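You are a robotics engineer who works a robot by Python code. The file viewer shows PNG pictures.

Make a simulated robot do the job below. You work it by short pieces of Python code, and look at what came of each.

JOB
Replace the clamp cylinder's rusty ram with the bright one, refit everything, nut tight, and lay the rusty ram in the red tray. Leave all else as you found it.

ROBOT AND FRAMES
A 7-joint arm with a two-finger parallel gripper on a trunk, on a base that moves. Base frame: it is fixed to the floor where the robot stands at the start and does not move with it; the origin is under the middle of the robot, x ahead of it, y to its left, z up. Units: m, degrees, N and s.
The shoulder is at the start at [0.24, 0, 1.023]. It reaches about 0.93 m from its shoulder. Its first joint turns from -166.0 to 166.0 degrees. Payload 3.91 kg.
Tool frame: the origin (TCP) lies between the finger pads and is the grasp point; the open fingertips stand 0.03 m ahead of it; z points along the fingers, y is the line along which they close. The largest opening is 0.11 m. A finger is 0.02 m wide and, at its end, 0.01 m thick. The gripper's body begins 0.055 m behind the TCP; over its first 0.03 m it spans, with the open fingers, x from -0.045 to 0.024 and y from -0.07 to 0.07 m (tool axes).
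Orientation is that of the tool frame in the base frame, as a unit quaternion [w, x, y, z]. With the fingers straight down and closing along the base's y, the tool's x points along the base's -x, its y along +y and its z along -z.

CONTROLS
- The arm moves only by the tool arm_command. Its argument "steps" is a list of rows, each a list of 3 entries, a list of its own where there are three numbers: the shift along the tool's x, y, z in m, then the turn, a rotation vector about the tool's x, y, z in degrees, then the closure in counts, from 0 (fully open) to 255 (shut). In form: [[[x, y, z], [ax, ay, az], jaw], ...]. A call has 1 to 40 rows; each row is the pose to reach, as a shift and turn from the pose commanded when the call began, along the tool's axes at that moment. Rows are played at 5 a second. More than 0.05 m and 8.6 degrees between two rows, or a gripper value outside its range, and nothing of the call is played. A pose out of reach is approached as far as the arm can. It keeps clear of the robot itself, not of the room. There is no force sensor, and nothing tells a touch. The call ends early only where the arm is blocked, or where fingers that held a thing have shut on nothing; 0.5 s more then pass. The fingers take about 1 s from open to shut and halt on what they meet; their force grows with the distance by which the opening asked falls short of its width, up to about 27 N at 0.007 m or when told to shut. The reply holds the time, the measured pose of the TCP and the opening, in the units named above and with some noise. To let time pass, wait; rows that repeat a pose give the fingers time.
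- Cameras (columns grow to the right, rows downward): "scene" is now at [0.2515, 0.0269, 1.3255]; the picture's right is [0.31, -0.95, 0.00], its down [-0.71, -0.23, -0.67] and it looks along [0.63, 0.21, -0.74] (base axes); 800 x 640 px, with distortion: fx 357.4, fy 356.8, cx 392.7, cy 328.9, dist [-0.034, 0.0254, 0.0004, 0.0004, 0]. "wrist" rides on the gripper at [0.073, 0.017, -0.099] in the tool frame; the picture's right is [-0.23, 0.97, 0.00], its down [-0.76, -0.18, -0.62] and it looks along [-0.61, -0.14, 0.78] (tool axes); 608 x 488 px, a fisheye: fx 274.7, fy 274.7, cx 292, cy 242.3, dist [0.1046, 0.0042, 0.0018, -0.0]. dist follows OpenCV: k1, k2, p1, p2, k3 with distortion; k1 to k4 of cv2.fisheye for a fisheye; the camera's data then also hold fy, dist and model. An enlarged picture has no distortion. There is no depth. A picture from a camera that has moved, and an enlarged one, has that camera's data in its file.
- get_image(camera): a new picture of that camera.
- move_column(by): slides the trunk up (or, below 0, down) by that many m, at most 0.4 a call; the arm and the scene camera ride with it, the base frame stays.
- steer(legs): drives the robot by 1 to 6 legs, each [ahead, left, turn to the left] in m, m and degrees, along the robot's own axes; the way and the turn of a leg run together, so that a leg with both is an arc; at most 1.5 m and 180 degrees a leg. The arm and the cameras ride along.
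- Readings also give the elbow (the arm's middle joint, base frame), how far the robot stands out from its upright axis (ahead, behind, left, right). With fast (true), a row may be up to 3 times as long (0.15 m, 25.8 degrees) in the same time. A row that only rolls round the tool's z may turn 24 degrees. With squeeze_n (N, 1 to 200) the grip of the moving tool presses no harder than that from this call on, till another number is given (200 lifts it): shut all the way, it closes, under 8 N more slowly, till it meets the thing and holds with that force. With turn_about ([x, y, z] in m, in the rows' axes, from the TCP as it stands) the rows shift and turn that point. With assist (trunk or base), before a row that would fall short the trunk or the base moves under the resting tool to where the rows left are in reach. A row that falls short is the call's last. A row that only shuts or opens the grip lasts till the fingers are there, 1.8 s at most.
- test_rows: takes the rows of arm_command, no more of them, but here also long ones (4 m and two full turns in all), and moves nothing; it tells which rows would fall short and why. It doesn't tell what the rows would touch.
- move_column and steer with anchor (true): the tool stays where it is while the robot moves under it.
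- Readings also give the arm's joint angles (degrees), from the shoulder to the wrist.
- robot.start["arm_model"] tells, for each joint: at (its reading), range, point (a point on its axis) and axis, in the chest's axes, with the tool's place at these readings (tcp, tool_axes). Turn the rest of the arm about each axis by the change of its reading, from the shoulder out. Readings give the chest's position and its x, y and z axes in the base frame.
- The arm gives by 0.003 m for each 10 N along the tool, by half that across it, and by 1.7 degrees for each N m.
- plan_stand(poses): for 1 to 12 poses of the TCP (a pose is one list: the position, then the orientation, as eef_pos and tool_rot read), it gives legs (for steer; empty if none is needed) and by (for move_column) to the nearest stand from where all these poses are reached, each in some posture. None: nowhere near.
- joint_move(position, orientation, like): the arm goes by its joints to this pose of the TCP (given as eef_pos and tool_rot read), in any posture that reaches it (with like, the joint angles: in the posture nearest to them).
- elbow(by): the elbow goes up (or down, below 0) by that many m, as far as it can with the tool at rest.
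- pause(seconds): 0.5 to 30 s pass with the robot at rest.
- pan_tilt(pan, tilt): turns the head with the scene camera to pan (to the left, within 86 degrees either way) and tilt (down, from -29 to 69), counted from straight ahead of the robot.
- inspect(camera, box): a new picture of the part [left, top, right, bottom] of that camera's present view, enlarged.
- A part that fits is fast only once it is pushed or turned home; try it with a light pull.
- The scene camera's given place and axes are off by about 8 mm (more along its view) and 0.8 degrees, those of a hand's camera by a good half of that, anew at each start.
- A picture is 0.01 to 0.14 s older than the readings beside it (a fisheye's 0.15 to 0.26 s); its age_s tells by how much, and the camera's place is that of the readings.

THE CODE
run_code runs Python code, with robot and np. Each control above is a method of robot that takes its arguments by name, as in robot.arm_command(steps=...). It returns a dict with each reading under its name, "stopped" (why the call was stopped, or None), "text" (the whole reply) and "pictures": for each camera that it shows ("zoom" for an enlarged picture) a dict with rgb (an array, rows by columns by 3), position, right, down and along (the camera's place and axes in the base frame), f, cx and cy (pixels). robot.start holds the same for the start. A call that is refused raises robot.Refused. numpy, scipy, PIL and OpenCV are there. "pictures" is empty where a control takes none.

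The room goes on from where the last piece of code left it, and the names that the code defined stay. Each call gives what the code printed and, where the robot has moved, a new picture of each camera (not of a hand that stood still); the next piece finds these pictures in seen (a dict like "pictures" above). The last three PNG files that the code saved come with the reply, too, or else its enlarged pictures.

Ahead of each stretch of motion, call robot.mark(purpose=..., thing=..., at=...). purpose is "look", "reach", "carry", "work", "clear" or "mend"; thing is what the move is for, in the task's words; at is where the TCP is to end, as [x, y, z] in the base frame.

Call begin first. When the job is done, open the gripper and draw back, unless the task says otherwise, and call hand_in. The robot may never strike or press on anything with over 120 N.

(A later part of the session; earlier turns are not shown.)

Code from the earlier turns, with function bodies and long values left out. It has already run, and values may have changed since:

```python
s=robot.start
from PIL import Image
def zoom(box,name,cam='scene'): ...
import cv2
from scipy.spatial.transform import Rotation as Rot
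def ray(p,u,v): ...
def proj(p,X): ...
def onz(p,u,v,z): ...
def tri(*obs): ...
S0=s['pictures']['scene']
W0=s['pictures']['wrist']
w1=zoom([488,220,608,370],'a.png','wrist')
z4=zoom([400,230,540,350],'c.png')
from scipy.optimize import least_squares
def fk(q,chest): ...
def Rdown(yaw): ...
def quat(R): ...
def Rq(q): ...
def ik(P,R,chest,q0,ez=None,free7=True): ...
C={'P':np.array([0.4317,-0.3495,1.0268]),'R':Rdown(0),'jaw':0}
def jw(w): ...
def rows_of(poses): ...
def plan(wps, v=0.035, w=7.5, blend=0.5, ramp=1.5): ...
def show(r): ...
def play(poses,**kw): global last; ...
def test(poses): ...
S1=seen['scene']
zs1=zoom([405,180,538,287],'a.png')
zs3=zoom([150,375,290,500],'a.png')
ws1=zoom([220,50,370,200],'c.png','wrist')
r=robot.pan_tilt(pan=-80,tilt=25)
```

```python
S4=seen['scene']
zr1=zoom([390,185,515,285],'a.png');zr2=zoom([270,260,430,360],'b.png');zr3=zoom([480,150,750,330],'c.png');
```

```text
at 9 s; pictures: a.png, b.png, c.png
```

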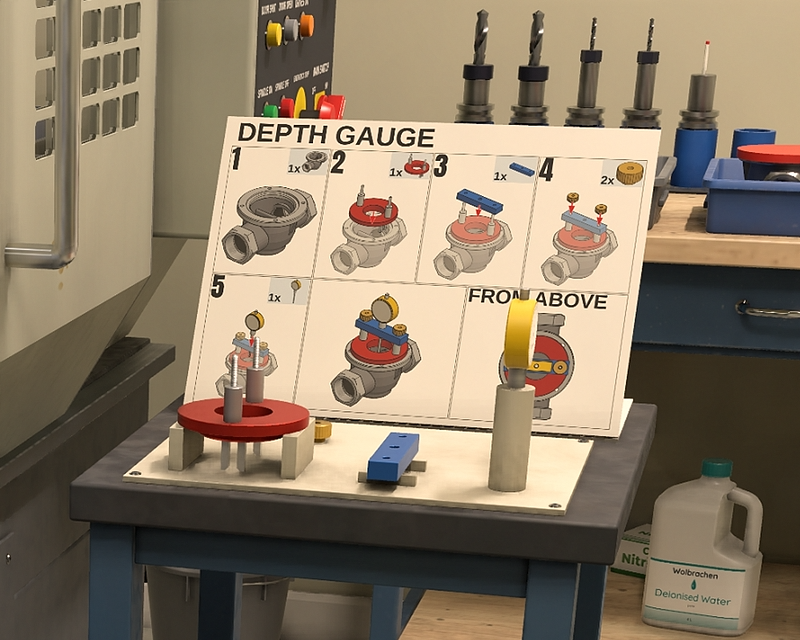

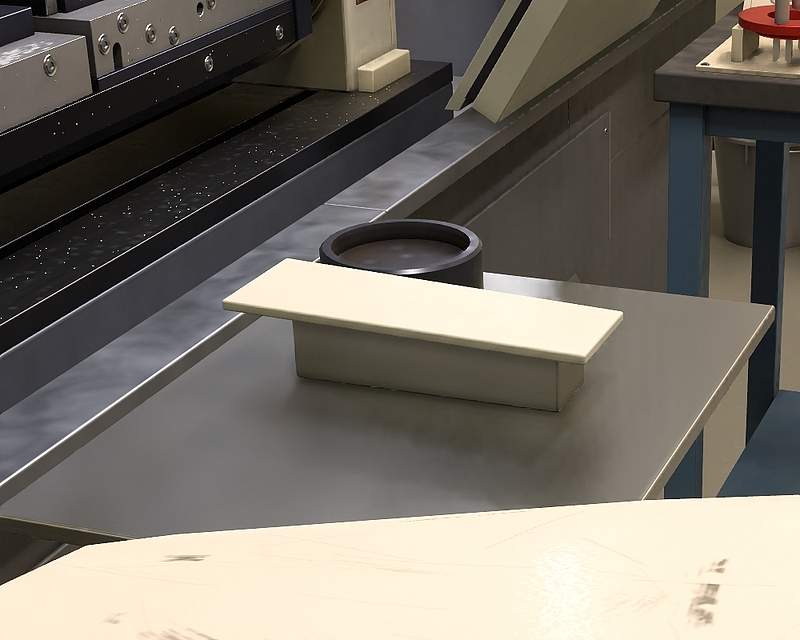

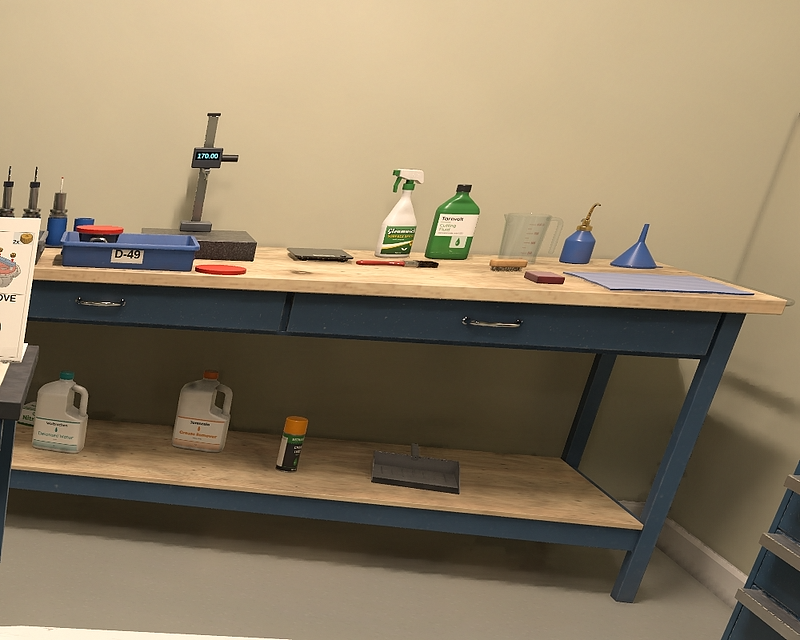

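```python
robot.mark(purpose='look',thing='clamp cylinder',at=[0.73,0.057,1.06])
r=robot.pan_tilt(pan=18.3,tilt=48);show(r)
R1=r
f1=zoom([170,170,270,270],'a.png','wrist');f2=zoom([340,150,440,250],'b.png','wrist');zs2=zoom([395,235,528,342],'c.png')
print({a:b for a,b in f1.items() if a!='rgb'})
```

```text
t 11.3 stopped None pos [0.7299 0.0554 1.0577] err mm [-0.1 -1.6 -2.3] rot err [-0.08 -0.24 -0.24] w 0.0702 q [-56.8, 109.7, 72.3, 92.8, 68.7, 105.4, 48.2] chest [0.1402, 0.0003, 1.024]
{'position': array([ 0.7126, -0.0176,  1.1562]), 'right': array([-0.9729,  0.2311, -0.0034]), 'down': array([0.1789, 0.7621, 0.6222]), 'along': array([ 0.1463,  0.6047, -0.7828]), 'f': 1548.2, 'cx': 732.3, 'cy': 438.7, 'age_s': 0.258}
at 11 s; pictures: scene, wrist, a.png, b.png, c.png
```

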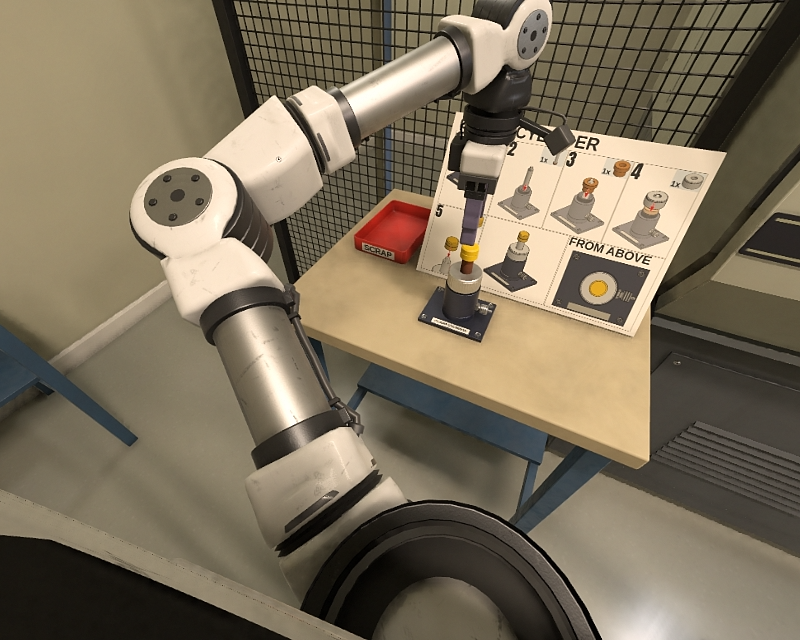

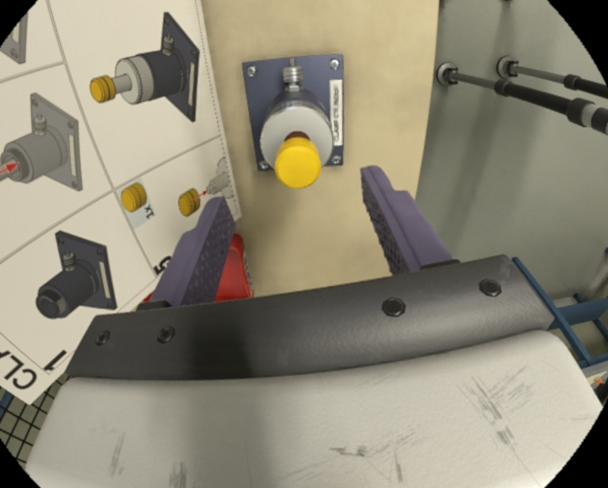

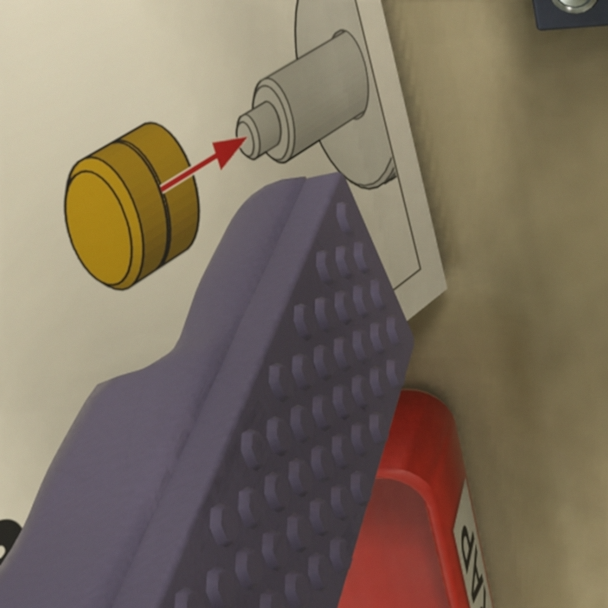

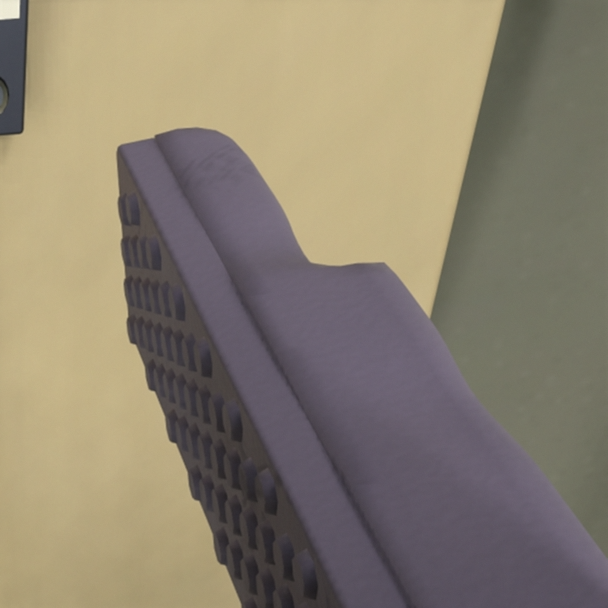

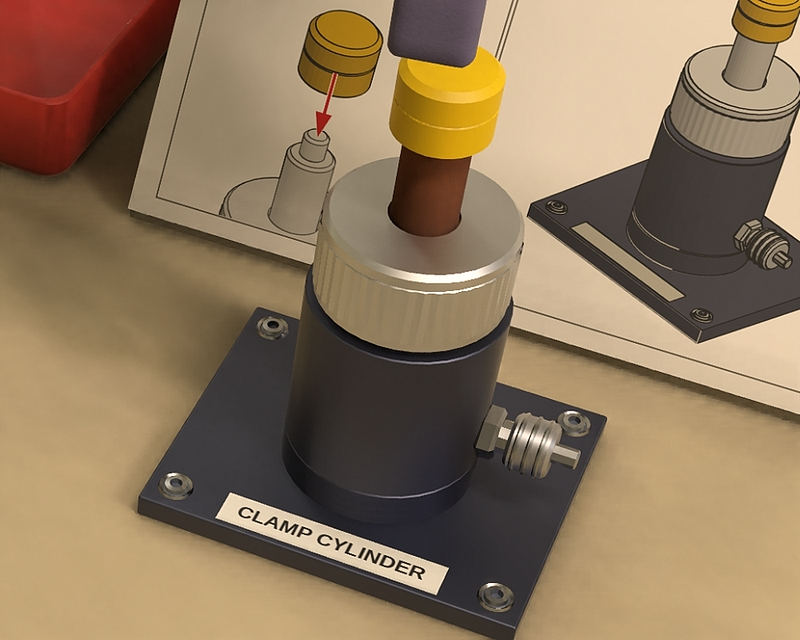

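```python
CAL={'w':np.zeros(6),'s':np.zeros(6)}
def cor(p,k,c=None):
    c=CAL[k] if c is None else c
    A=np.stack([p['right'],p['down'],p['along']],1);U,_,Vt=np.linalg.svd(A);A=U@Vt
    A2=A@Rot.from_rotvec(c[3:]).as_matrix()
    q=dict(p);q['position']=np.array(p['position'])+A@c[:3];q['right'],q['down'],q['along']=A2.T
    return q
def tool(r): return np.array(r['eef_pos']),Rq(r['tool_rot'])
OBS=[('FL','s',zs2,176,484),('FL','w',ws1,445,462),('FL','w',w1,408,140),('FL','s',zs3,216,551),
('FR','s',zs2,496,595),('FR','w',ws1,453,76),('FR','w',w1,214,149),('FR','s',zs3,572,469),
('BL','s',zs2,273,325),('BL','w',ws1,193,482),('BR','s',zs2,574,421),('BR','w',ws1,138,108),('BR','s',zs3,578,278),
('cap','s',z4,401,89),('cap','w',ws1,313,497),('cap','s',zs3,293,72),
('arrow','s',zs2,319,137),('arrow','w',f1,246,139),('arrow','w',w1,306,337),('arrow','s',zs3,229,159),
('frame','s',zs2,157,199),('frame','w',f1,420,269),('frame','s',zs3,90,286)]
P1,Rt1=tool(R1);wd=0.0702
TOBS=[('w',f1,340,173,P1,Rt1,wd,1,-1),('w',f1,414,340,P1,Rt1,wd,-1,-1),('w',f2,117,147,P1,Rt1,wd,1,1)]
def bundle(OBS,TOBS,SOBS=()):
    names=sorted(set(o[0] for o in OBS))
    X0=np.concatenate([tri(*[(o[2],o[3],o[4]) for o in OBS if o[0]==n])[0] for n in names])
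    def dist(p,u,v,X):
        o,d=ray(p,u,v);e=(X-o)-d*((X-o)@d);return e,np.linalg.norm(X-o)
    def f(x,pr=False):
        c={'w':x[:6],'s':x[6:12]};fx=x[12:15];X=dict(zip(names,x[15:].reshape(-1,3)));res=[]
        for n,k,p,u,v in OBS:
            e,L=dist(cor(p,k,c[k]),u,v,X[n]);res+=list(e/(0.0002+0.001*L))
            if pr:print(n,k,(e*1000).round(1))
        for k,p,u,v,P,R,w,sx,sy in TOBS:
            e,L=dist(cor(p,k,c[k]),u,v,P+R@np.array([sx*(0.01+fx[0]),sy*(w/2+fx[1]),0.03+fx[2]]));res+=list(e/0.0003)
            if pr:print('finger',(e*1000).round(1))
        for k,p,u,v,Xk,sg in SOBS:
            e,L=dist(cor(p,k,c[k]),u,v,Xk);res+=list(e/np.array(sg))
            if pr:print('known',(e*1000).round(1))
        zs=np.array([X[n][2] for n in('FL','FR','BL','BR')]);res+=list((zs-zs.mean())/0.0002)
        res+=list((np.mean([X[n] for n in('FL','FR','BL','BR')],0)-X['cap'])[:2]/0.0008)
        res+=list(x[:3]/0.003)+list(x[3:6]/0.006)+list(x[6:9]/0.007)+list(x[9:12]/0.01)+list(fx/np.array([0.0007,0.001,0.0007]))
        return np.array(res)
    o=least_squares(f,np.concatenate([np.zeros(15),X0]),x_scale=0.001)
    f(o.x,True);sd=np.sqrt(np.diag(np.linalg.inv(o.jac.T@o.jac)))
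    print('w',o.x[:6],'s',o.x[6:12],'f',o.x[12:15],'cost',o.cost)
    X=dict(zip(names,o.x[15:].reshape(-1,3)))
    for i,n in enumerate(names):print(n,X[n],sd[15+3*i:18+3*i])
    print('centre',np.mean([X[n] for n in('FL','FR','BL','BR')],0))
    CAL['w'],CAL['s']=o.x[:6],o.x[6:12]
    return X
SOBS=[('s',zs1,368,393,P1+Rt1@np.array([0,wd/2+0.009,0.029]),[0.0015,0.0005,0.0015])]
X=bundle(OBS,TOBS,SOBS)
```

```text
FL s [ 0.1 -0.3  0. ]
FL w [0.  0.2 0.1]
FL w [-0.3  0.  -0.3]
FL s [ 0.1 -0.3 -0. ]
FR s [-0.  -0.1  0. ]
FR w [-0.1 -0.1  0. ]
FR w [-0.1  0.1  0. ]
FR s [0.4 0.  0.3]
BL s [-0.  -0.2 -0.1]
BL w [-0.  0. -0.]
BR s [-0.2  0.2 -0.2]
BR w [-0.  -0.1 -0. ]
BR s [0.  0.1 0. ]
cap s [-0.  -1.  -0.2]
cap w [0.2 0.1 0.1]
cap s [-0.3  0.8 -0.2]
arrow s [0.1 0.4 0.2]
arrow w [-0.1  0.  -0.1]
arrow w [ 0.1 -0.2 -0.2]
arrow s [ 0.2 -0.2  0.2]
frame s [0.2 0.1 0.3]
frame w [0. 0. 0.]
frame s [-0.2 -0.3 -0.4]
finger [-0.1 -0.  -0.1]
finger [0.1 0.  0. ]
finger [ 0.  0. -0.]
known [-0.1  0.3 -0.1]
w [-0.0002  0.0029  0.004   0.0054 -0.0021 -0.0086] s [-0.0008  0.0093 -0.0085  0.0074  0.008   0.0016] f [-0.0004  0.0008 -0.0001] cost 9.044533843466489
BL [0.7755 0.0957 0.8587] [0.0008 0.001  0.0016]
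BR [ 0.7602 -0.005   0.8587] [0.0008 0.0008 0.0016]
FL [0.694  0.1076 0.8587] [0.0006 0.0008 0.0016]
FR [0.679  0.0068 0.8587] [0.0006 0.0006 0.0016]
arrow [0.8359 0.0976 0.8926] [0.0014 0.0011 0.0021]
cap [0.7267 0.0508 1.001 ] [0.0004 0.0006 0.0014]
frame [0.8261 0.1493 0.8611] [0.0014 0.0014 0.0023]
centre [0.7272 0.0513 0.8587]
at 11 s; pictures: none, as the robot has not moved
```

```python
AX=np.array([0.727,0.051])
def overlay(p,k,circs,name,pts=()):
    q=cor(p,k);im=np.ascontiguousarray(p['rgb']).copy();a=np.linspace(0,2*np.pi,90)
    for (x,y,z,rr) in circs:
        uv=proj(q,np.stack([x+rr*np.cos(a),y+rr*np.sin(a),z+0*a],1))
        for u,v in uv: cv2.circle(im,(int(round(u)),int(round(v))),1,(0,255,0),-1)
    for Xp in pts:
        u,v=proj(q,Xp)[0];cv2.drawMarker(im,(int(round(u)),int(round(v))),(255,0,255),cv2.MARKER_CROSS,12,1)
    Image.fromarray(im).save(name)
def rad(p,k,u,v,ax=None):
    ax=AX if ax is None else ax
    o,d=ray(cor(p,k),u,v);n=np.array([-d[1],d[0]]);n/=np.linalg.norm(n);t=((ax-o[:2])@d[:2])/(d[:2]@d[:2])
    return round(float((o[:2]-ax)@n),4),round(float(o[2]+t*d[2]),4)
def zat(p,k,u,v,rr,ax=None):
    ax=AX if ax is None else ax
    o,d=ray(cor(p,k),u,v);t=((ax-o[:2])@d[:2])/(d[:2]@d[:2]);m=np.linalg.norm(o[:2]+t*d[:2]-ax)
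    t-=np.sqrt(max(rr*rr-m*m,0))/np.linalg.norm(d[:2]);return round(float(o[2]+t*d[2]),4)
for n,a,b in[('cap',(393,100),(503,105)),('ram',(397,178),(468,183)),('nut',(315,255),(522,265)),('body',(294,370),(498,385))]:
    print(n,rad(zs2,'s',*a),rad(zs2,'s',*b))
print('cap bottom',zat(zs2,'s',440,158,0.015),'nut bottom',zat(zs2,'s',405,351,0.029),'nut top edge',zat(zs2,'s',412,283,0.029),'nut top',rad(zs2,'s',424,214), 'plate bottom',zat(zs2,'s',139,512,0,onz(cor(zs2,'s'),139,497,0.8575)[:2]))
cs=[(*AX,1.001,0.0125),(*AX,0.979,0.015),(*AX,0.955,0.0105),(*AX,0.953,0.029),(*AX,0.927,0.029),(*AX,0.858,0.03)]
overlay(zs2,'s',cs,'a.png');overlay(ws1,'w',cs,'b.png')
```

```text
cap (0.0144, 0.9886) (-0.0142, 0.9923)
ram (0.0097, 0.9634) (-0.0095, 0.9655)
nut (0.0288, 0.9332) (-0.0289, 0.9419)
body (0.0299, 0.8883) (-0.0304, 0.8966)
cap bottom 0.983 nut bottom 0.9269 nut top edge 0.9512 nut top (0.0006, 0.9526) plate bottom 0.8509
at 11 s; pictures: a.png, b.png
```

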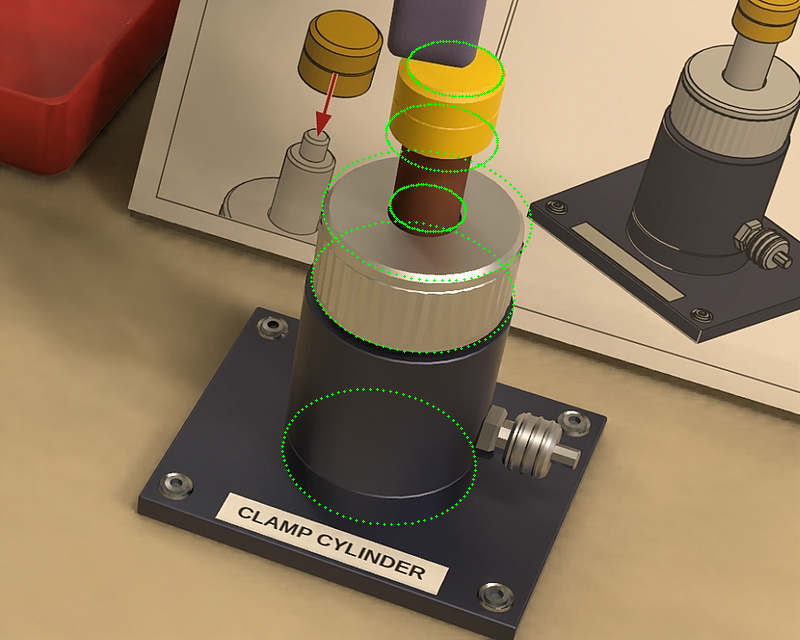

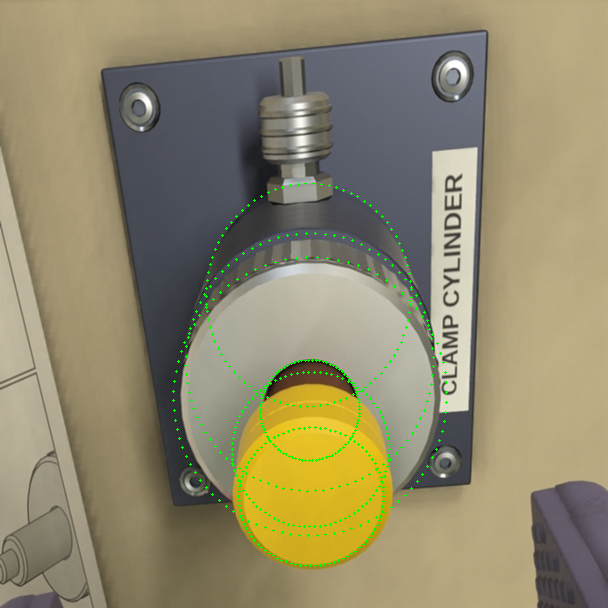

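```python
BIAS=np.array([-0.0001,-0.0014,-0.002])
def T(x,y,z): return np.array([x,y,z])-BIAS
def hold(j,n=1): return [(C['P'].copy(),C['R'].copy(),j)]*n
def thenjaw(ps,j): return ps+[(ps[-1][0],ps[-1][1],j)]
robot.mark(purpose='reach',thing='yellow cap',at=[0.727,0.051,1.015])
ps=plan([(T(*AX,1.015),Rdown(90),jw(0.045))],v=0.02)
r=play(ps)
r=robot.get_image(camera='wrist');R2=r
ws2=zoom([220,120,400,300],'a.png','wrist');zs4=zoom([405,190,538,297],'b.png')
```

```text
t 12.5 stopped None pos [0.7269 0.0519 1.017 ] err mm [-0.2 -0.5  0. ] rot err [-0.   -0.16 -0.24] w 0.045 q [-57.8, 106.6, 74.9, 97.6, 71.3, 101.9, 46.2] chest [0.1402, 0.0003, 1.024]
at 12 s; pictures: scene, wrist, a.png, b.png
```

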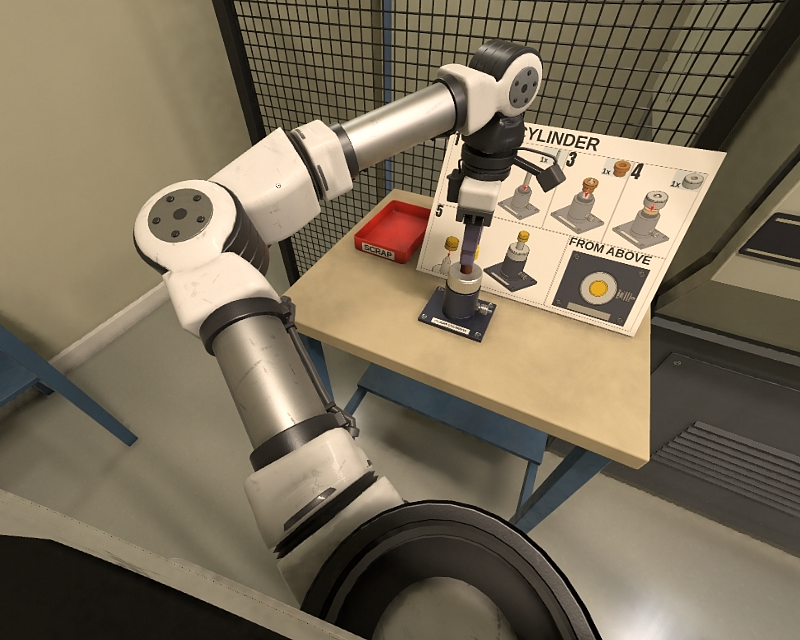

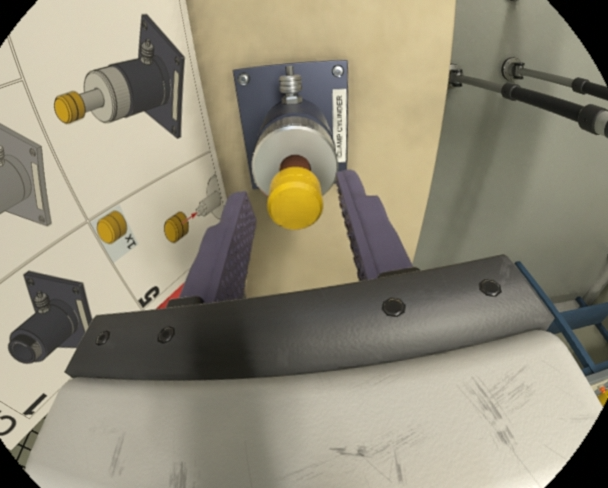

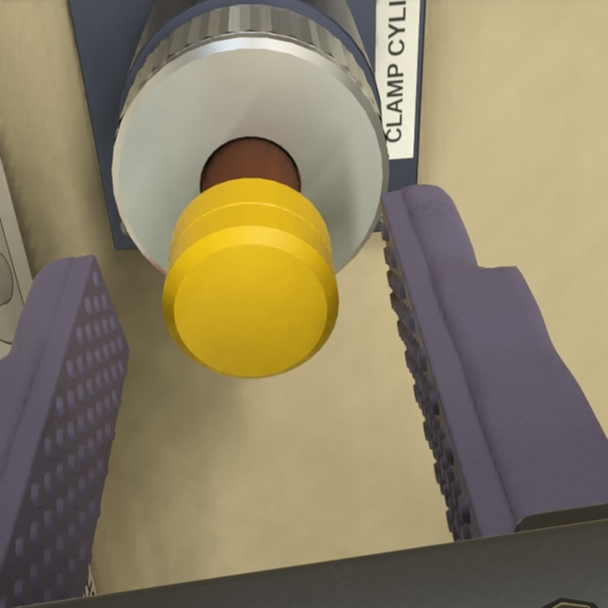

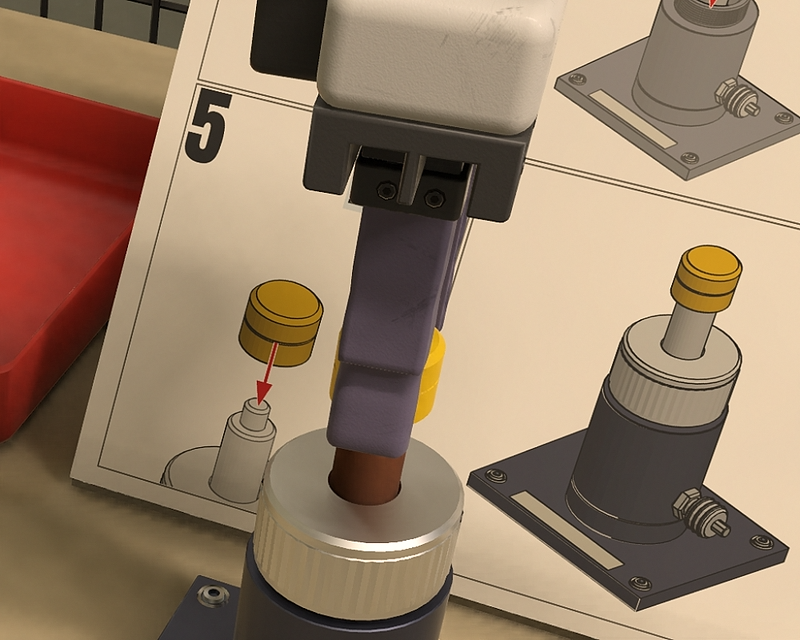

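```python
print(R2['eef_pos'],tri((cor(ws2,'w'),250,311),(cor(z4,'s'),401,89),(cor(ws1,'w'),313,497)))
BIAS=np.array([-0.0001,-0.0005,0])
ps=thenjaw(plan([(T(*AX,1.015),None,jw(0.036))]),255)
r=play(ps);CAPG=r
wcap0=zoom([220,120,400,300],'a.png','wrist')
robot.mark(purpose='work',thing='yellow cap',at=[0.727,0.051,1.045])
r=play(plan([(T(*AX,1.045),None,None)],v=0.008))
wcap1=zoom([220,120,400,300],'b.png','wrist');zs5=zoom([405,190,538,297],'c.png')
```

```text
Traceback (most recent call last):
  File "code18", line 2, in <module>
    print(R2['eef_pos'],tri((cor(ws2,'w'),250,311),(cor(z4,'s'),401,89),(cor(ws1,'w'),313,497)))
          ~~^^^^^^^^^^^
KeyError: 'eef_pos'
at 12 s; pictures: none, as the robot has not moved
```

```python
print(R2['text'],ws2['position'],tri((cor(ws2,'w'),250,311),(cor(z4,'s'),401,89),(cor(ws1,'w'),313,497)))
R2=last
BIAS=np.array([-0.0001,-0.0005,0])
ps=thenjaw(plan([(T(*AX,1.015),None,jw(0.036))],ramp=0.5),255)
r=play(ps);CAPG=r
wcap0=zoom([220,120,400,300],'a.png','wrist')
robot.mark(purpose='work',thing='yellow cap',at=[0.727,0.051,1.045])
r=play(plan([(T(*AX,1.045),None,None)],v=0.008))
wcap1=zoom([220,120,400,300],'b.png','wrist');zs5=zoom([405,190,538,297],'c.png')
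```

```text
taken [ 0.7109 -0.0215  1.1137] (array([0.7271, 0.0508, 1.0001]), [0.0012657956614128224, 0.001187472780025259, 0.0005083825375793601])
t 13.5 stopped None pos [0.7252 0.0509 1.0148] err mm [-1.9 -0.6 -0.2] rot err [-0.   -0.16 -0.24] w 0.0269 q [-57.7, 106.5, 75.1, 97.8, 71.3, 101.8, 46.0] chest [0.1402, 0.0003, 1.024]
t 14.9 stopped None pos [0.7265 0.0522 1.0464] err mm [-0.6  0.7  1.4] rot err [-0.   -0.16 -0.24] w 0.0269 q [-56.9, 108.8, 73.0, 94.8, 69.3, 104.2, 46.9] chest [0.1402, 0.0003, 1.024]
at 15 s; pictures: scene, wrist, a.png, b.png, c.png
```

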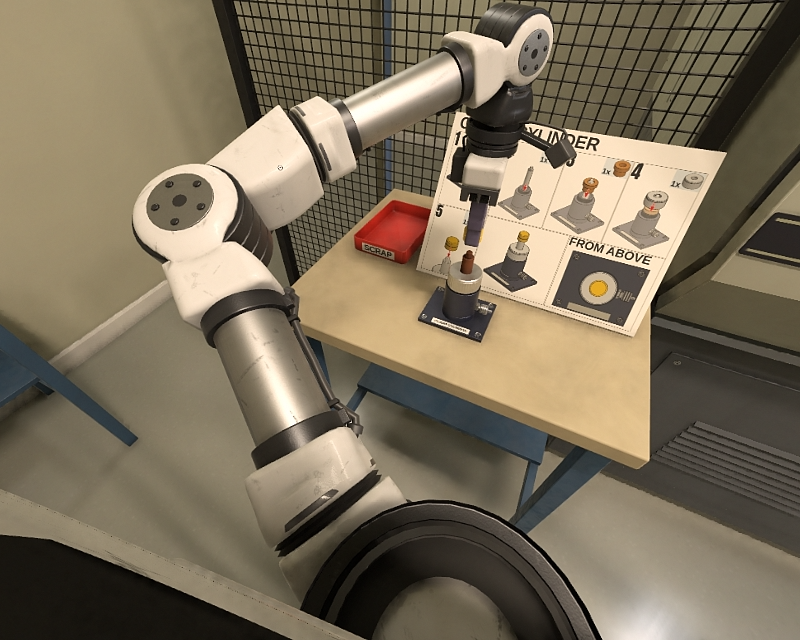

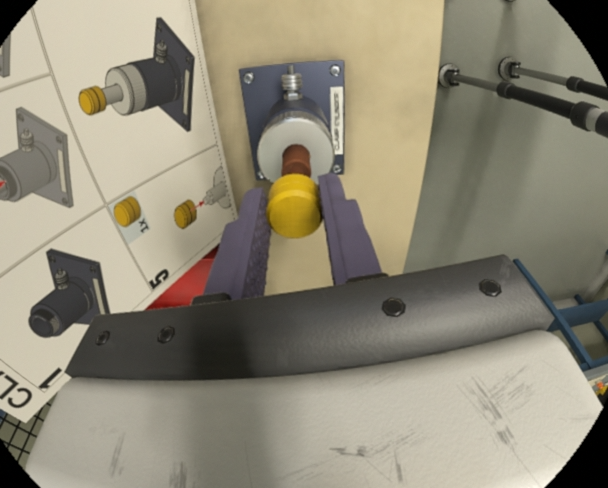

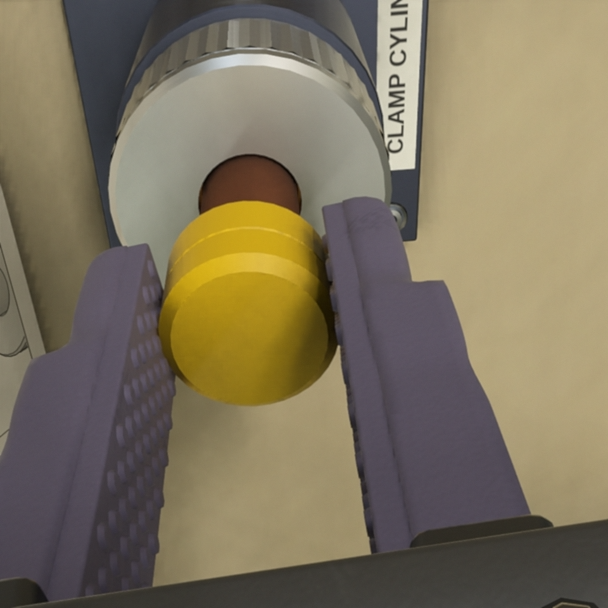

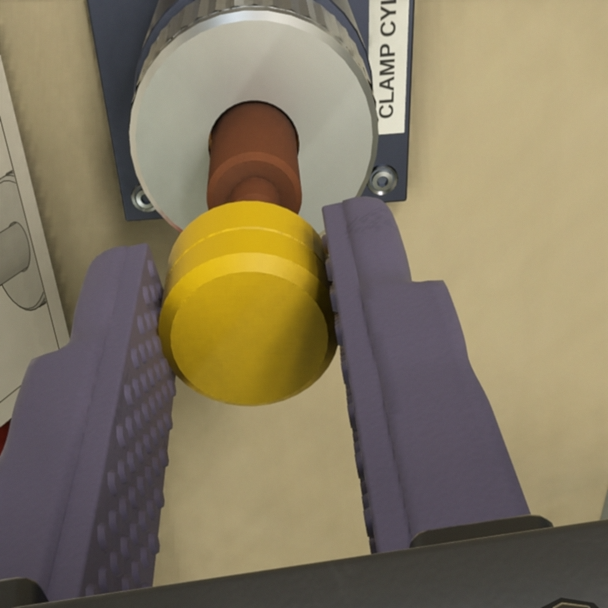

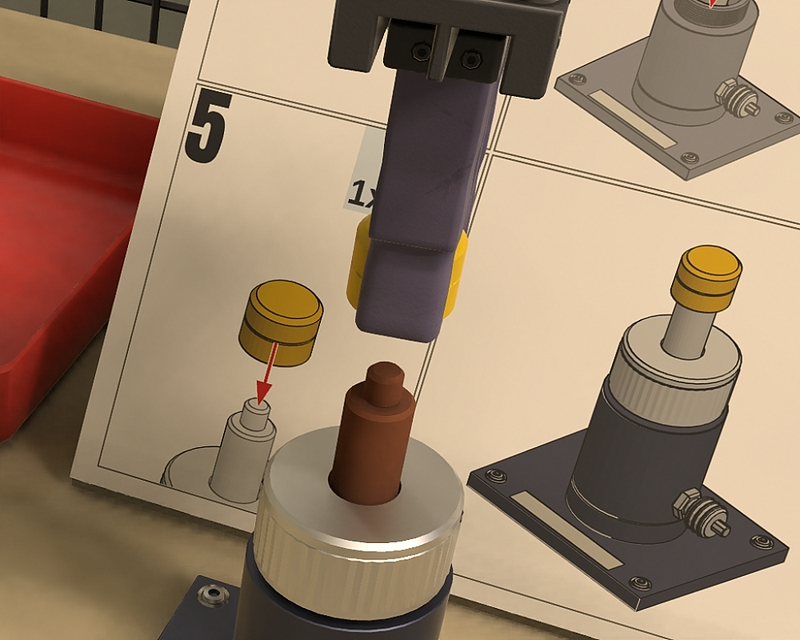

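```python
import time
print(rad(zs5,'s',385,372),rad(zs5,'s',381,400),rad(zs5,'s',366,385),rad(zs5,'s',402,388))
BIAS=np.array([-0.0003,-0.0002,0])
CAPS=np.array([0.69,-0.185])
robot.mark(purpose='carry',thing='yellow cap',at=[0.69,-0.185,0.8825])
ps=plan([(T(0.715,-0.04,1.03),None,None),(T(*CAPS,0.925),None,None),(T(*CAPS,0.8825),None,None,0.015)],ramp=2)
test(ps)
r=play(ps);time.sleep(0.6)
wcap2=zoom([220,120,400,300],'a.png','wrist')
u,v=proj(S0,[*CAPS,0.87])[0];zs6=zoom([int(u-60),int(v-50),int(u+60),int(v+46)],'b.png')
```

```text
(0.0008, 0.9899) (0.0004, 0.9809) (0.0051, 0.985) (-0.0045, 0.9858)
13 every row is in reach
t 18.0 stopped None pos [ 0.6912 -0.185   0.8833] err mm [ 0.9 -0.2  0.8] rot err [-0.   -0.16 -0.24] w 0.0269 q [-31.3, 102.6, 89.9, 105.9, 78.0, 86.6, 16.0] chest [0.1402, 0.0003, 1.024]
at 18 s; pictures: scene, wrist, a.png, b.png
```

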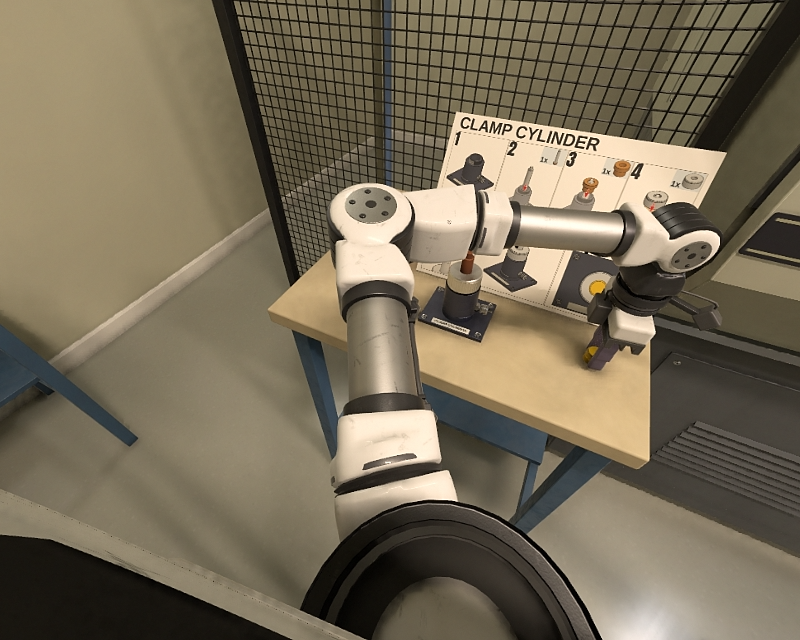

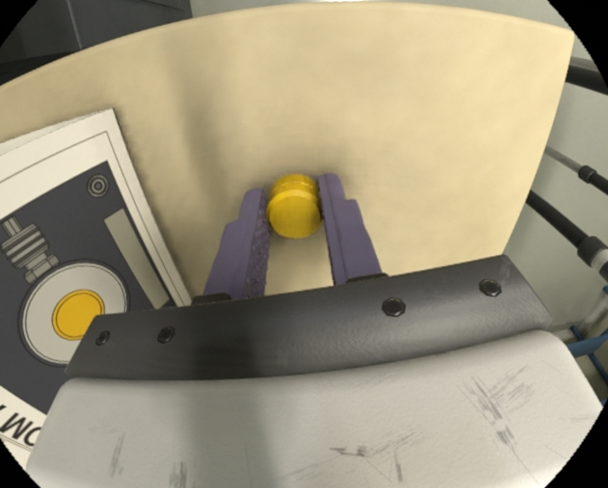

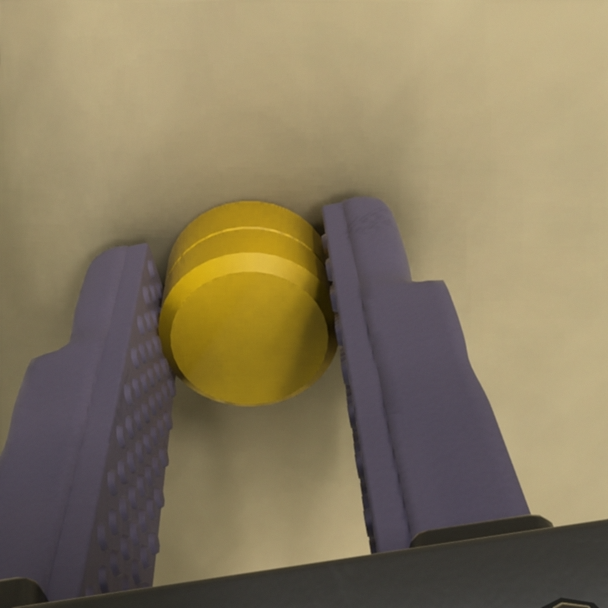

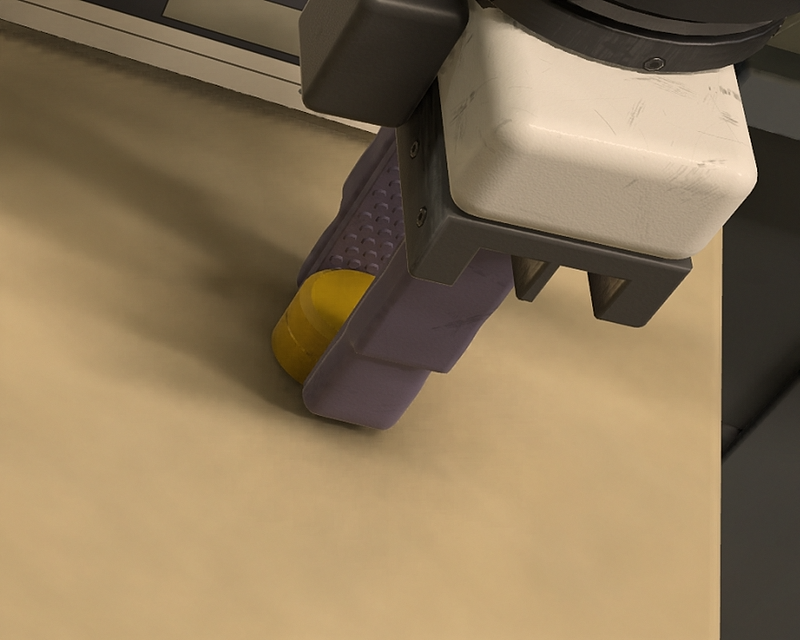

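```python
CAPP=C['P'].copy()
robot.mark(purpose='clear',thing='yellow cap',at=[0.69,-0.185,0.93])
r=play(hold(jw(0.05)))
robot.mark(purpose='reach',thing='nut',at=[0.727,0.051,0.96])
AX=np.array([0.7267,0.0512])
ps=plan([(T(*CAPS,0.935),Rdown(88),None),(T(0.71,-0.07,1.045),Rdown(35),jw(0.07)),(T(*AX,1.045),Rdown(-10),jw(0.085)),(T(*AX,1.0),Rdown(-25),jw(0.08),0.02),(T(*AX,0.960),None,jw(0.075),0.02)],ramp=2)
test(ps)
r=play(ps);time.sleep(0.6);print(r['text']);R3=r
ws3=zoom([170,60,430,320],'a.png','wrist');zs7=zoom([395,235,528,342],'b.png')
u,v=proj(S0,[*CAPS,0.87])[0];zs6=zoom([int(u-60),int(v-50),int(u+60),int(v+46)],'c.png')
```

```text
t 18.7 stopped None pos [ 0.6912 -0.1849  0.8832] err mm [ 0.9 -0.1  0.7] rot err [-0.   -0.16 -0.24] w 0.0499 q [-31.3, 102.6, 89.9, 105.9, 78.0, 86.6, 16.0] chest [0.1402, 0.0003, 1.024]
21 every row is in reach
t 23.3 stopped None pos [0.7265 0.0517 0.9609] err mm [-0.5  0.3  0.9] rot err [ 0.    0.   -0.07] w 0.0761 q [-58.2, 101.6, 78.3, 101.6, 76.2, 98.8, 159.4] chest [0.1403, 0.0005, 1.0218]
clock: 23.3
eef_pos: [0.7265, 0.0517, 0.9609]
tool_rot: [0.0, 0.217, 0.976, 0.0]
width: 0.0761
joint angles: [-58.2, 101.6, 78.3, 101.6, 76.2, 98.8, 159.4]
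elbow: [0.4544, 0.2792, 1.1012]
joints allow a turn about the tool's z of: [10.0, -340.0]
trunk travel left (down, up): [-0.538, 0.144]
robot x, y, heading: [0.0009, -0.0005, -0.0]
stands out: [0.778, 0.34, 0.35, 0.34]
chest position: [0.1403, 0.0005, 1.0218]
chest axes: [[1.0, 0.0, 0.0], [0.0, 1.0, 0.0], [0.0, 0.0, 1.0]]
head pan, tilt: [18.3, 48.1]
at 23 s; pictures: scene, wrist, a.png, b.png, c.png
```

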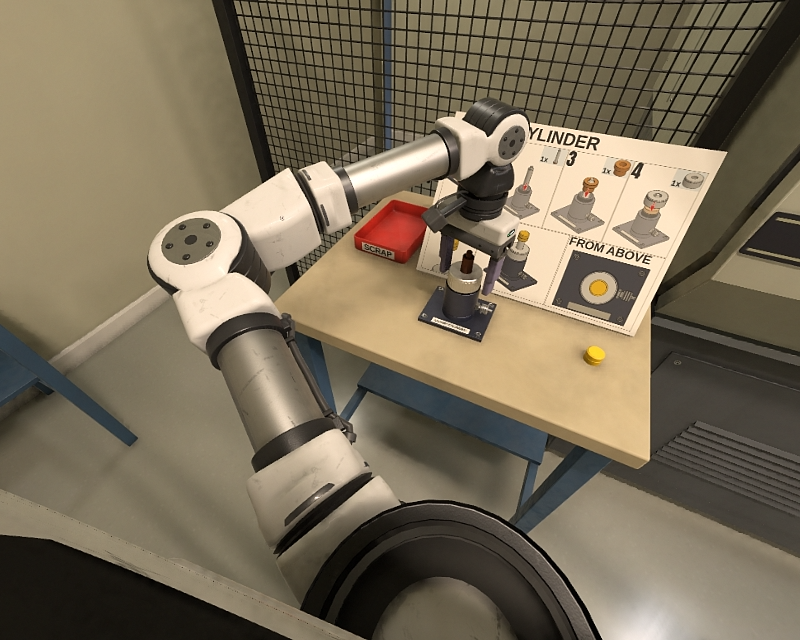

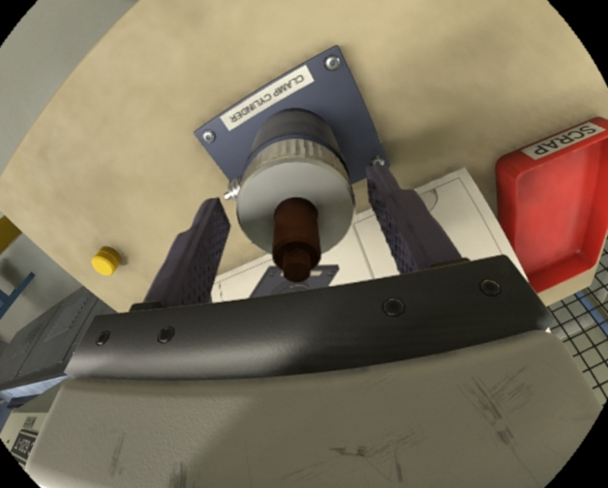

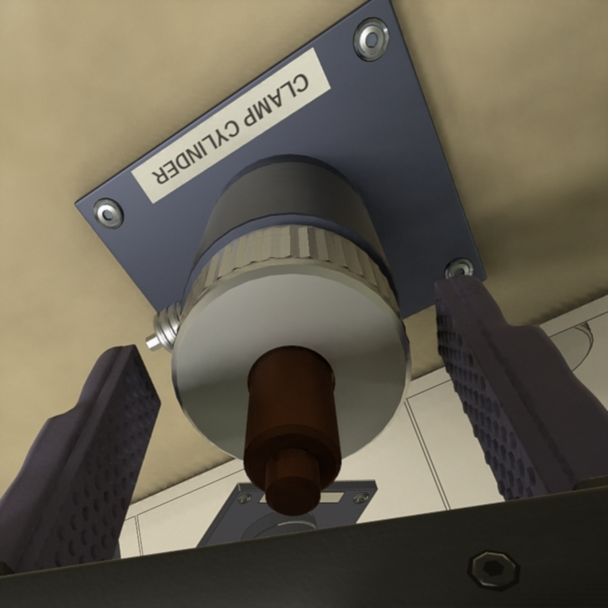

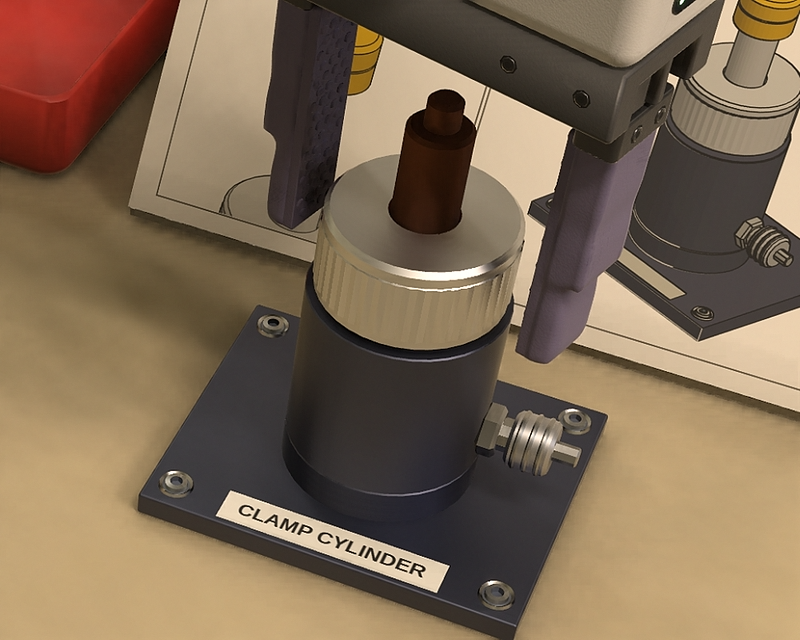

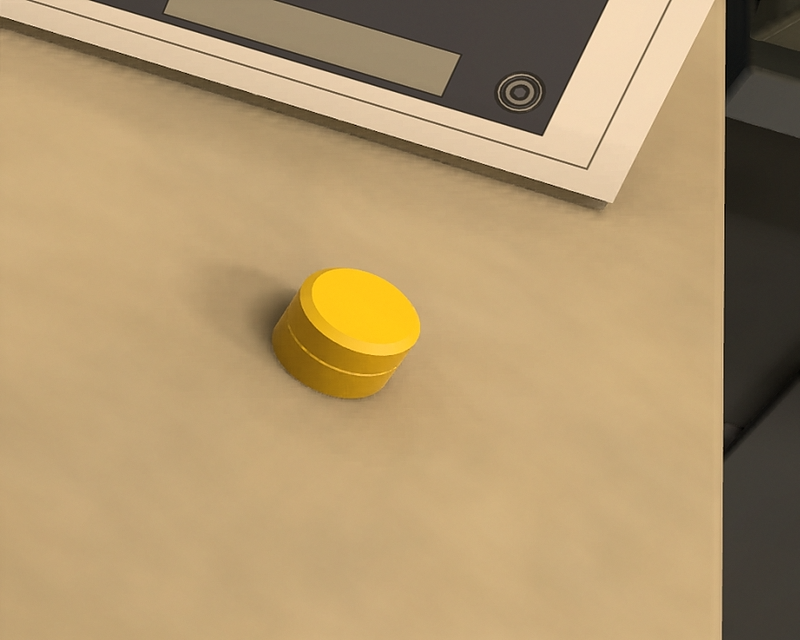

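```python
OBS+=[('FL','w',ws3,371,39),('FR','w',ws3,108,212),('BL','w',ws3,460,271),('tip','w',ws3,293,496),('tip','s',zs7,446,101),('tip','s',zs5,385,372)]
P3,Rt3=tool(R3)
TOBS+=[('w',ws3,134,345,P3,Rt3,0.0761,1,-1),('w',ws3,161,401,P3,Rt3,0.0761,-1,-1),('w',ws3,434,282,P3,Rt3,0.0761,1,1)]
print(Rt3.T@(ws3['position']-P3),Rt1.T@(ws1['position']-P1))
X=bundle(OBS,TOBS,SOBS)
print(rad(ws3,'w',172,370),rad(ws3,'w',411,370))
```

```text
[ 0.071   0.0177 -0.0962] [ 0.0732  0.0166 -0.0985]
FL s [-0.  -0.4 -0.1]
FL w [-0.  -0.1 -0. ]
FL w [-0.5 -0.1 -0.8]
FL s [ 0.1 -0.6 -0.1]
FR s [-0.1  0.2 -0.1]
FR w [0.1 0.4 0. ]
FR w [-0.5  0.1 -0.4]
FR s [0.3 0.3 0.3]
BL s [-0.3 -0.1 -0.4]
BL w [-0.9  0.1 -0.2]
BR s [-0.1 -0.  -0.1]
BR w [-0.  0. -0.]
BR s [ 0.  -0.1  0. ]
cap s [ 0.1 -0.5  0.1]
cap w [ 0.1 -0.  -0. ]
cap s [-0.2  1.1 -0. ]
arrow s [0.2 0.6 0.4]
arrow w [-0.2  0.  -0.1]
arrow w [ 0.  -0.2 -0.4]
arrow s [ 0.3 -0.3  0.2]
frame s [0.2 0.3 0.4]
frame w [-0.  0.  0.]
frame s [-0.2 -0.5 -0.4]
FL w [0.1 0.3 0. ]
FR w [ 0.  -0.5  0.2]
BL w [ 0.6 -0.1  0.3]
tip w [ 0.1 -0.1  0.1]
tip s [-0.2  0.3 -0.2]
tip s [-0.3  0.2 -0.5]
finger [-1.1  0.5 -0.2]
finger [-0.8  0.3 -0.2]
finger [-0.1  0.6  0.3]
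finger [-1.2 -0.3 -0.1]
finger [-0.9 -0.9  0.3]
finger [-0.5 -0.1 -0.2]
known [ 1.4 -0.3  2.1]
w [-0.0009  0.0028  0.0067  0.0077 -0.0013 -0.011 ] s [ 0.0013  0.011  -0.0068  0.0065  0.0032 -0.0001] f [-0.0008 -0.0004 -0.0006] cost 53.04777697018561
BL [0.776  0.0973 0.8541] [0.0005 0.0004 0.0011]
BR [ 0.7617 -0.004   0.8541] [0.0005 0.0005 0.0011]
FL [0.6947 0.1087 0.8542] [0.0003 0.0003 0.0011]
FR [0.68   0.0081 0.8541] [0.0003 0.0004 0.0011]
arrow [0.8378 0.0996 0.8879] [0.001  0.0007 0.0017]
cap [0.7277 0.0522 0.9974] [0.0004 0.0004 0.0011]
frame [0.8278 0.1516 0.856 ] [0.0011 0.0009 0.002 ]
tip [0.7282 0.0529 0.9851] [0.0009 0.0006 0.0012]
centre [0.7281 0.0525 0.8541]
(-0.0242, 0.9577) (0.028, 0.9611)
at 23 s; pictures: none, as the robot has not moved
```

```python
P0,Rt0=tool(s)
def camA(p):
    A=np.stack([p['right'],p['down'],p['along']],1);U,_,Vt=np.linalg.svd(A);return U@Vt
HE_t=Rt1.T@(ws1['position']-P1);HE_R=Rt1.T@camA(ws1)
print(Rt0.T@(W0['position']-P0),HE_t,Rot.from_matrix((Rt0.T@camA(W0)).T@HE_R).as_rotvec(degrees=True))
print('R3 own picture',Rt3.T@(R3['pictures']['wrist']['position']-P3) if 'wrist' in R3['pictures'] else None)
def toolof(p):
    R=camA(p)@HE_R.T;return np.array(p['position'])-R@HE_t,R
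print('cmd',C['P'],'ws3',toolof(ws3)[0],'seen',toolof(seen['wrist'])[0])
for i in range(4):
    p=robot.get_image(camera='wrist')['pictures']['wrist'];print(toolof(p)[0],p['age_s']);time.sleep(0.3)
for n,p in dict(ws2=ws2,wcap0=wcap0,wcap1=wcap1,wcap2=wcap2).items():print(n,toolof(p)[0])
for p in (S0,S1,zs1,zs2,zs4,zs5,zs7,seen['scene']):print(p['position'],p['along'])
```

```text
[ 0.0707  0.0166 -0.0989] [ 0.0732  0.0166 -0.0985] [0.1058 0.0006 0.0138]
R3 own picture None
cmd [0.727  0.0514 0.96  ] ws3 [0.729  0.0518 0.9587] seen [0.729  0.0518 0.9587]
[0.729  0.0518 0.9587] 0.259
[0.729  0.0518 0.9587] 0.259
[0.729  0.0518 0.9587] 0.259
[0.729  0.0518 0.9587] 0.259
ws2 [0.7281 0.0517 1.0153]
wcap0 [0.7287 0.051  1.0139]
wcap1 [0.7291 0.051  1.0439]
wcap2 [ 0.6924 -0.1854  0.8809]
[0.2515 0.0269 1.3255] [ 0.6349  0.2102 -0.7434]
[0.2515 0.027  1.3255] [ 0.635   0.2102 -0.7434]
[0.2515 0.027  1.3255] [ 0.635   0.2102 -0.7434]
[0.2515 0.0269 1.3254] [ 0.6346  0.21   -0.7438]
[0.2515 0.0269 1.3254] [ 0.6345  0.21   -0.7438]
[0.2515 0.0269 1.3254] [ 0.6345  0.21   -0.7438]
[0.2514 0.0269 1.3245] [ 0.6345  0.21   -0.7438]
[0.2514 0.0269 1.3245] [ 0.6345  0.21   -0.7438]
at 23 s; pictures: none, as the robot has not moved
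```

```python
dat=[(W0,[0.4317,-0.3495,1.0268],0),(ws1,[0.73,0.057,1.06],90),(wcap0,[0.7271,0.0515,1.015],90),(wcap1,[0.7271,0.0515,1.045],90),(wcap2,CAPP,90),(ws3,C['P'],-25)]
HE_R=Rot.from_matrix([Rdown(y).T@camA(p) for p,P,y in dat]).mean().as_matrix()
def f(x): return np.concatenate([p['position']-(np.array(P)+x[:3]+camA(p)@HE_R.T@np.array([x[3],x[4],-0.099])) for p,P,y in dat])
o=least_squares(f,np.zeros(5));print(o.x,(o.fun.reshape(-1,3)*1000).round(1))
print([Rot.from_matrix(camA(p)@HE_R.T@Rdown(y).T).as_rotvec(degrees=True).round(2) for p,P,y in dat])
print([Rot.from_matrix(camA(p)@HE_R.T@R.T).as_rotvec(degrees=True).round(2) for p,R in((W0,Rt0),(ws1,Rt1),(ws3,Rt3))])
HE_t=np.array([0.073,0.017,-0.099])
for p,P,y in dat:print(((toolof(p)[0]-P)*1000).round(1))
TOBS=[(k,p,u,v,*toolof(p),w,sx,sy) for k,p,u,v,_,_,w,sx,sy in TOBS]
TOBS=[t[:6]+((0.075 if t[1] is ws3 else t[6]),)+t[7:] for t in TOBS]
Pq,Rq_=toolof(ws1);SOBS=[('s',zs1,368,393,Pq+Rq_@np.array([0,wd/2+0.009,0.029]),[0.0015,0.0005,0.0015])]
X=bundle(OBS,TOBS,SOBS)
```

```text
[ 0.0021 -0.0006 -0.0017  0.0734  0.0177] [[ 0.2 -0.3  1.7]
 [-1.5 -0.8 -1.2]
 [ 0.2  0.3  0.1]
 [ 0.6  0.3  0.1]
 [ 0.6  0.2 -0.5]
 [-0.1  0.3 -0.2]]
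[array([0.16, 0.03, 0.18]), array([-0.09, -0.05, -0.07]), array([ 0.08, -0.07, -0.07]), array([ 0.01, -0.08, -0.13]), array([ 0.04, -0.11, -0.06]), array([ 0.14, -0.06,  0.15])]
[array([ 0.16, -0.09,  0.18]), array([-0.01,  0.19,  0.17]), array([ 0.14, -0.06,  0.22])]
[ 1.9 -0.2 -0.1]
[-0.2 -1.8 -2.9]
[ 1.5 -0.7 -1.7]
[ 1.9 -0.7 -1.7]
[ 2.  -0.8 -2.2]
[ 1.9  0.5 -2. ]
FL s [-0.1 -0.2 -0.1]
FL w [ 0.3 -0.1 -0.1]
FL w [-0.4  0.2 -0.3]
FL s [ 0.2 -0.5  0. ]
FR s [-0.1  0.1 -0.1]
FR w [ 0.3  0.4 -0. ]
FR w [-0.4  0.1 -0.3]
FR s [0.3 0.3 0.3]
BL s [-0.3  0.  -0.3]
BL w [-0.7  0.  -0.1]
BR s [-0.1 -0.2 -0.1]
BR w [-0.   0.1 -0. ]
BR s [-0.1 -0.3 -0.1]
cap s [ 0.  -0.3  0. ]
cap w [ 0.3 -0.   0. ]
cap s [-0.3  1.1 -0.1]
arrow s [0.2 0.8 0.4]
arrow w [-0.1 -0.  -0.1]
arrow w [ 0.1 -0.2 -0.2]
arrow s [ 0.2 -0.4  0.1]
frame s [0.2 0.6 0.4]
frame w [-0. -0. -0.]
frame s [-0.1 -0.5 -0.4]
FL w [-0.2  0.1 -0. ]
FR w [-0.2 -0.4  0.2]
BL w [ 0.4 -0.1  0.2]
tip w [ 0.1 -0.1  0.1]
tip s [-0.1  0.3 -0.2]
tip s [-0.3  0.1 -0.4]
finger [ 0.1 -0.2 -0. ]
finger [ 0.3 -0.2 -0. ]
finger [-0.2  0.1  0.1]
finger [ 0.1  0.5 -0.3]
finger [0.3 0.  0.1]
finger [ 0.1 -0.2  0. ]
known [ 1.4 -0.4  2.1]
w [ 0.0004  0.0022  0.0063  0.0049 -0.0042 -0.0134] s [ 0.0031  0.012  -0.0065  0.0075 -0.     -0.0002] f [-0.0006  0.0005 -0.0006] cost 23.038897776935418
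BL [0.7762 0.0979 0.8535] [0.0005 0.0004 0.0011]
BR [ 0.7617 -0.0038  0.8535] [0.0005 0.0005 0.0011]
FL [0.6947 0.1092 0.8535] [0.0003 0.0003 0.0011]
FR [0.68   0.0082 0.8535] [0.0003 0.0004 0.0011]
arrow [0.8383 0.1004 0.8869] [0.0011 0.0007 0.0017]
cap [0.7271 0.0523 0.9971] [0.0004 0.0004 0.0011]
frame [0.8281 0.1525 0.8554] [0.0011 0.0009 0.002 ]
tip [0.73   0.053  0.9834] [0.0009 0.0006 0.0012]
centre [0.7282 0.0529 0.8535]
at 23 s; pictures: none, as the robot has not moved
```

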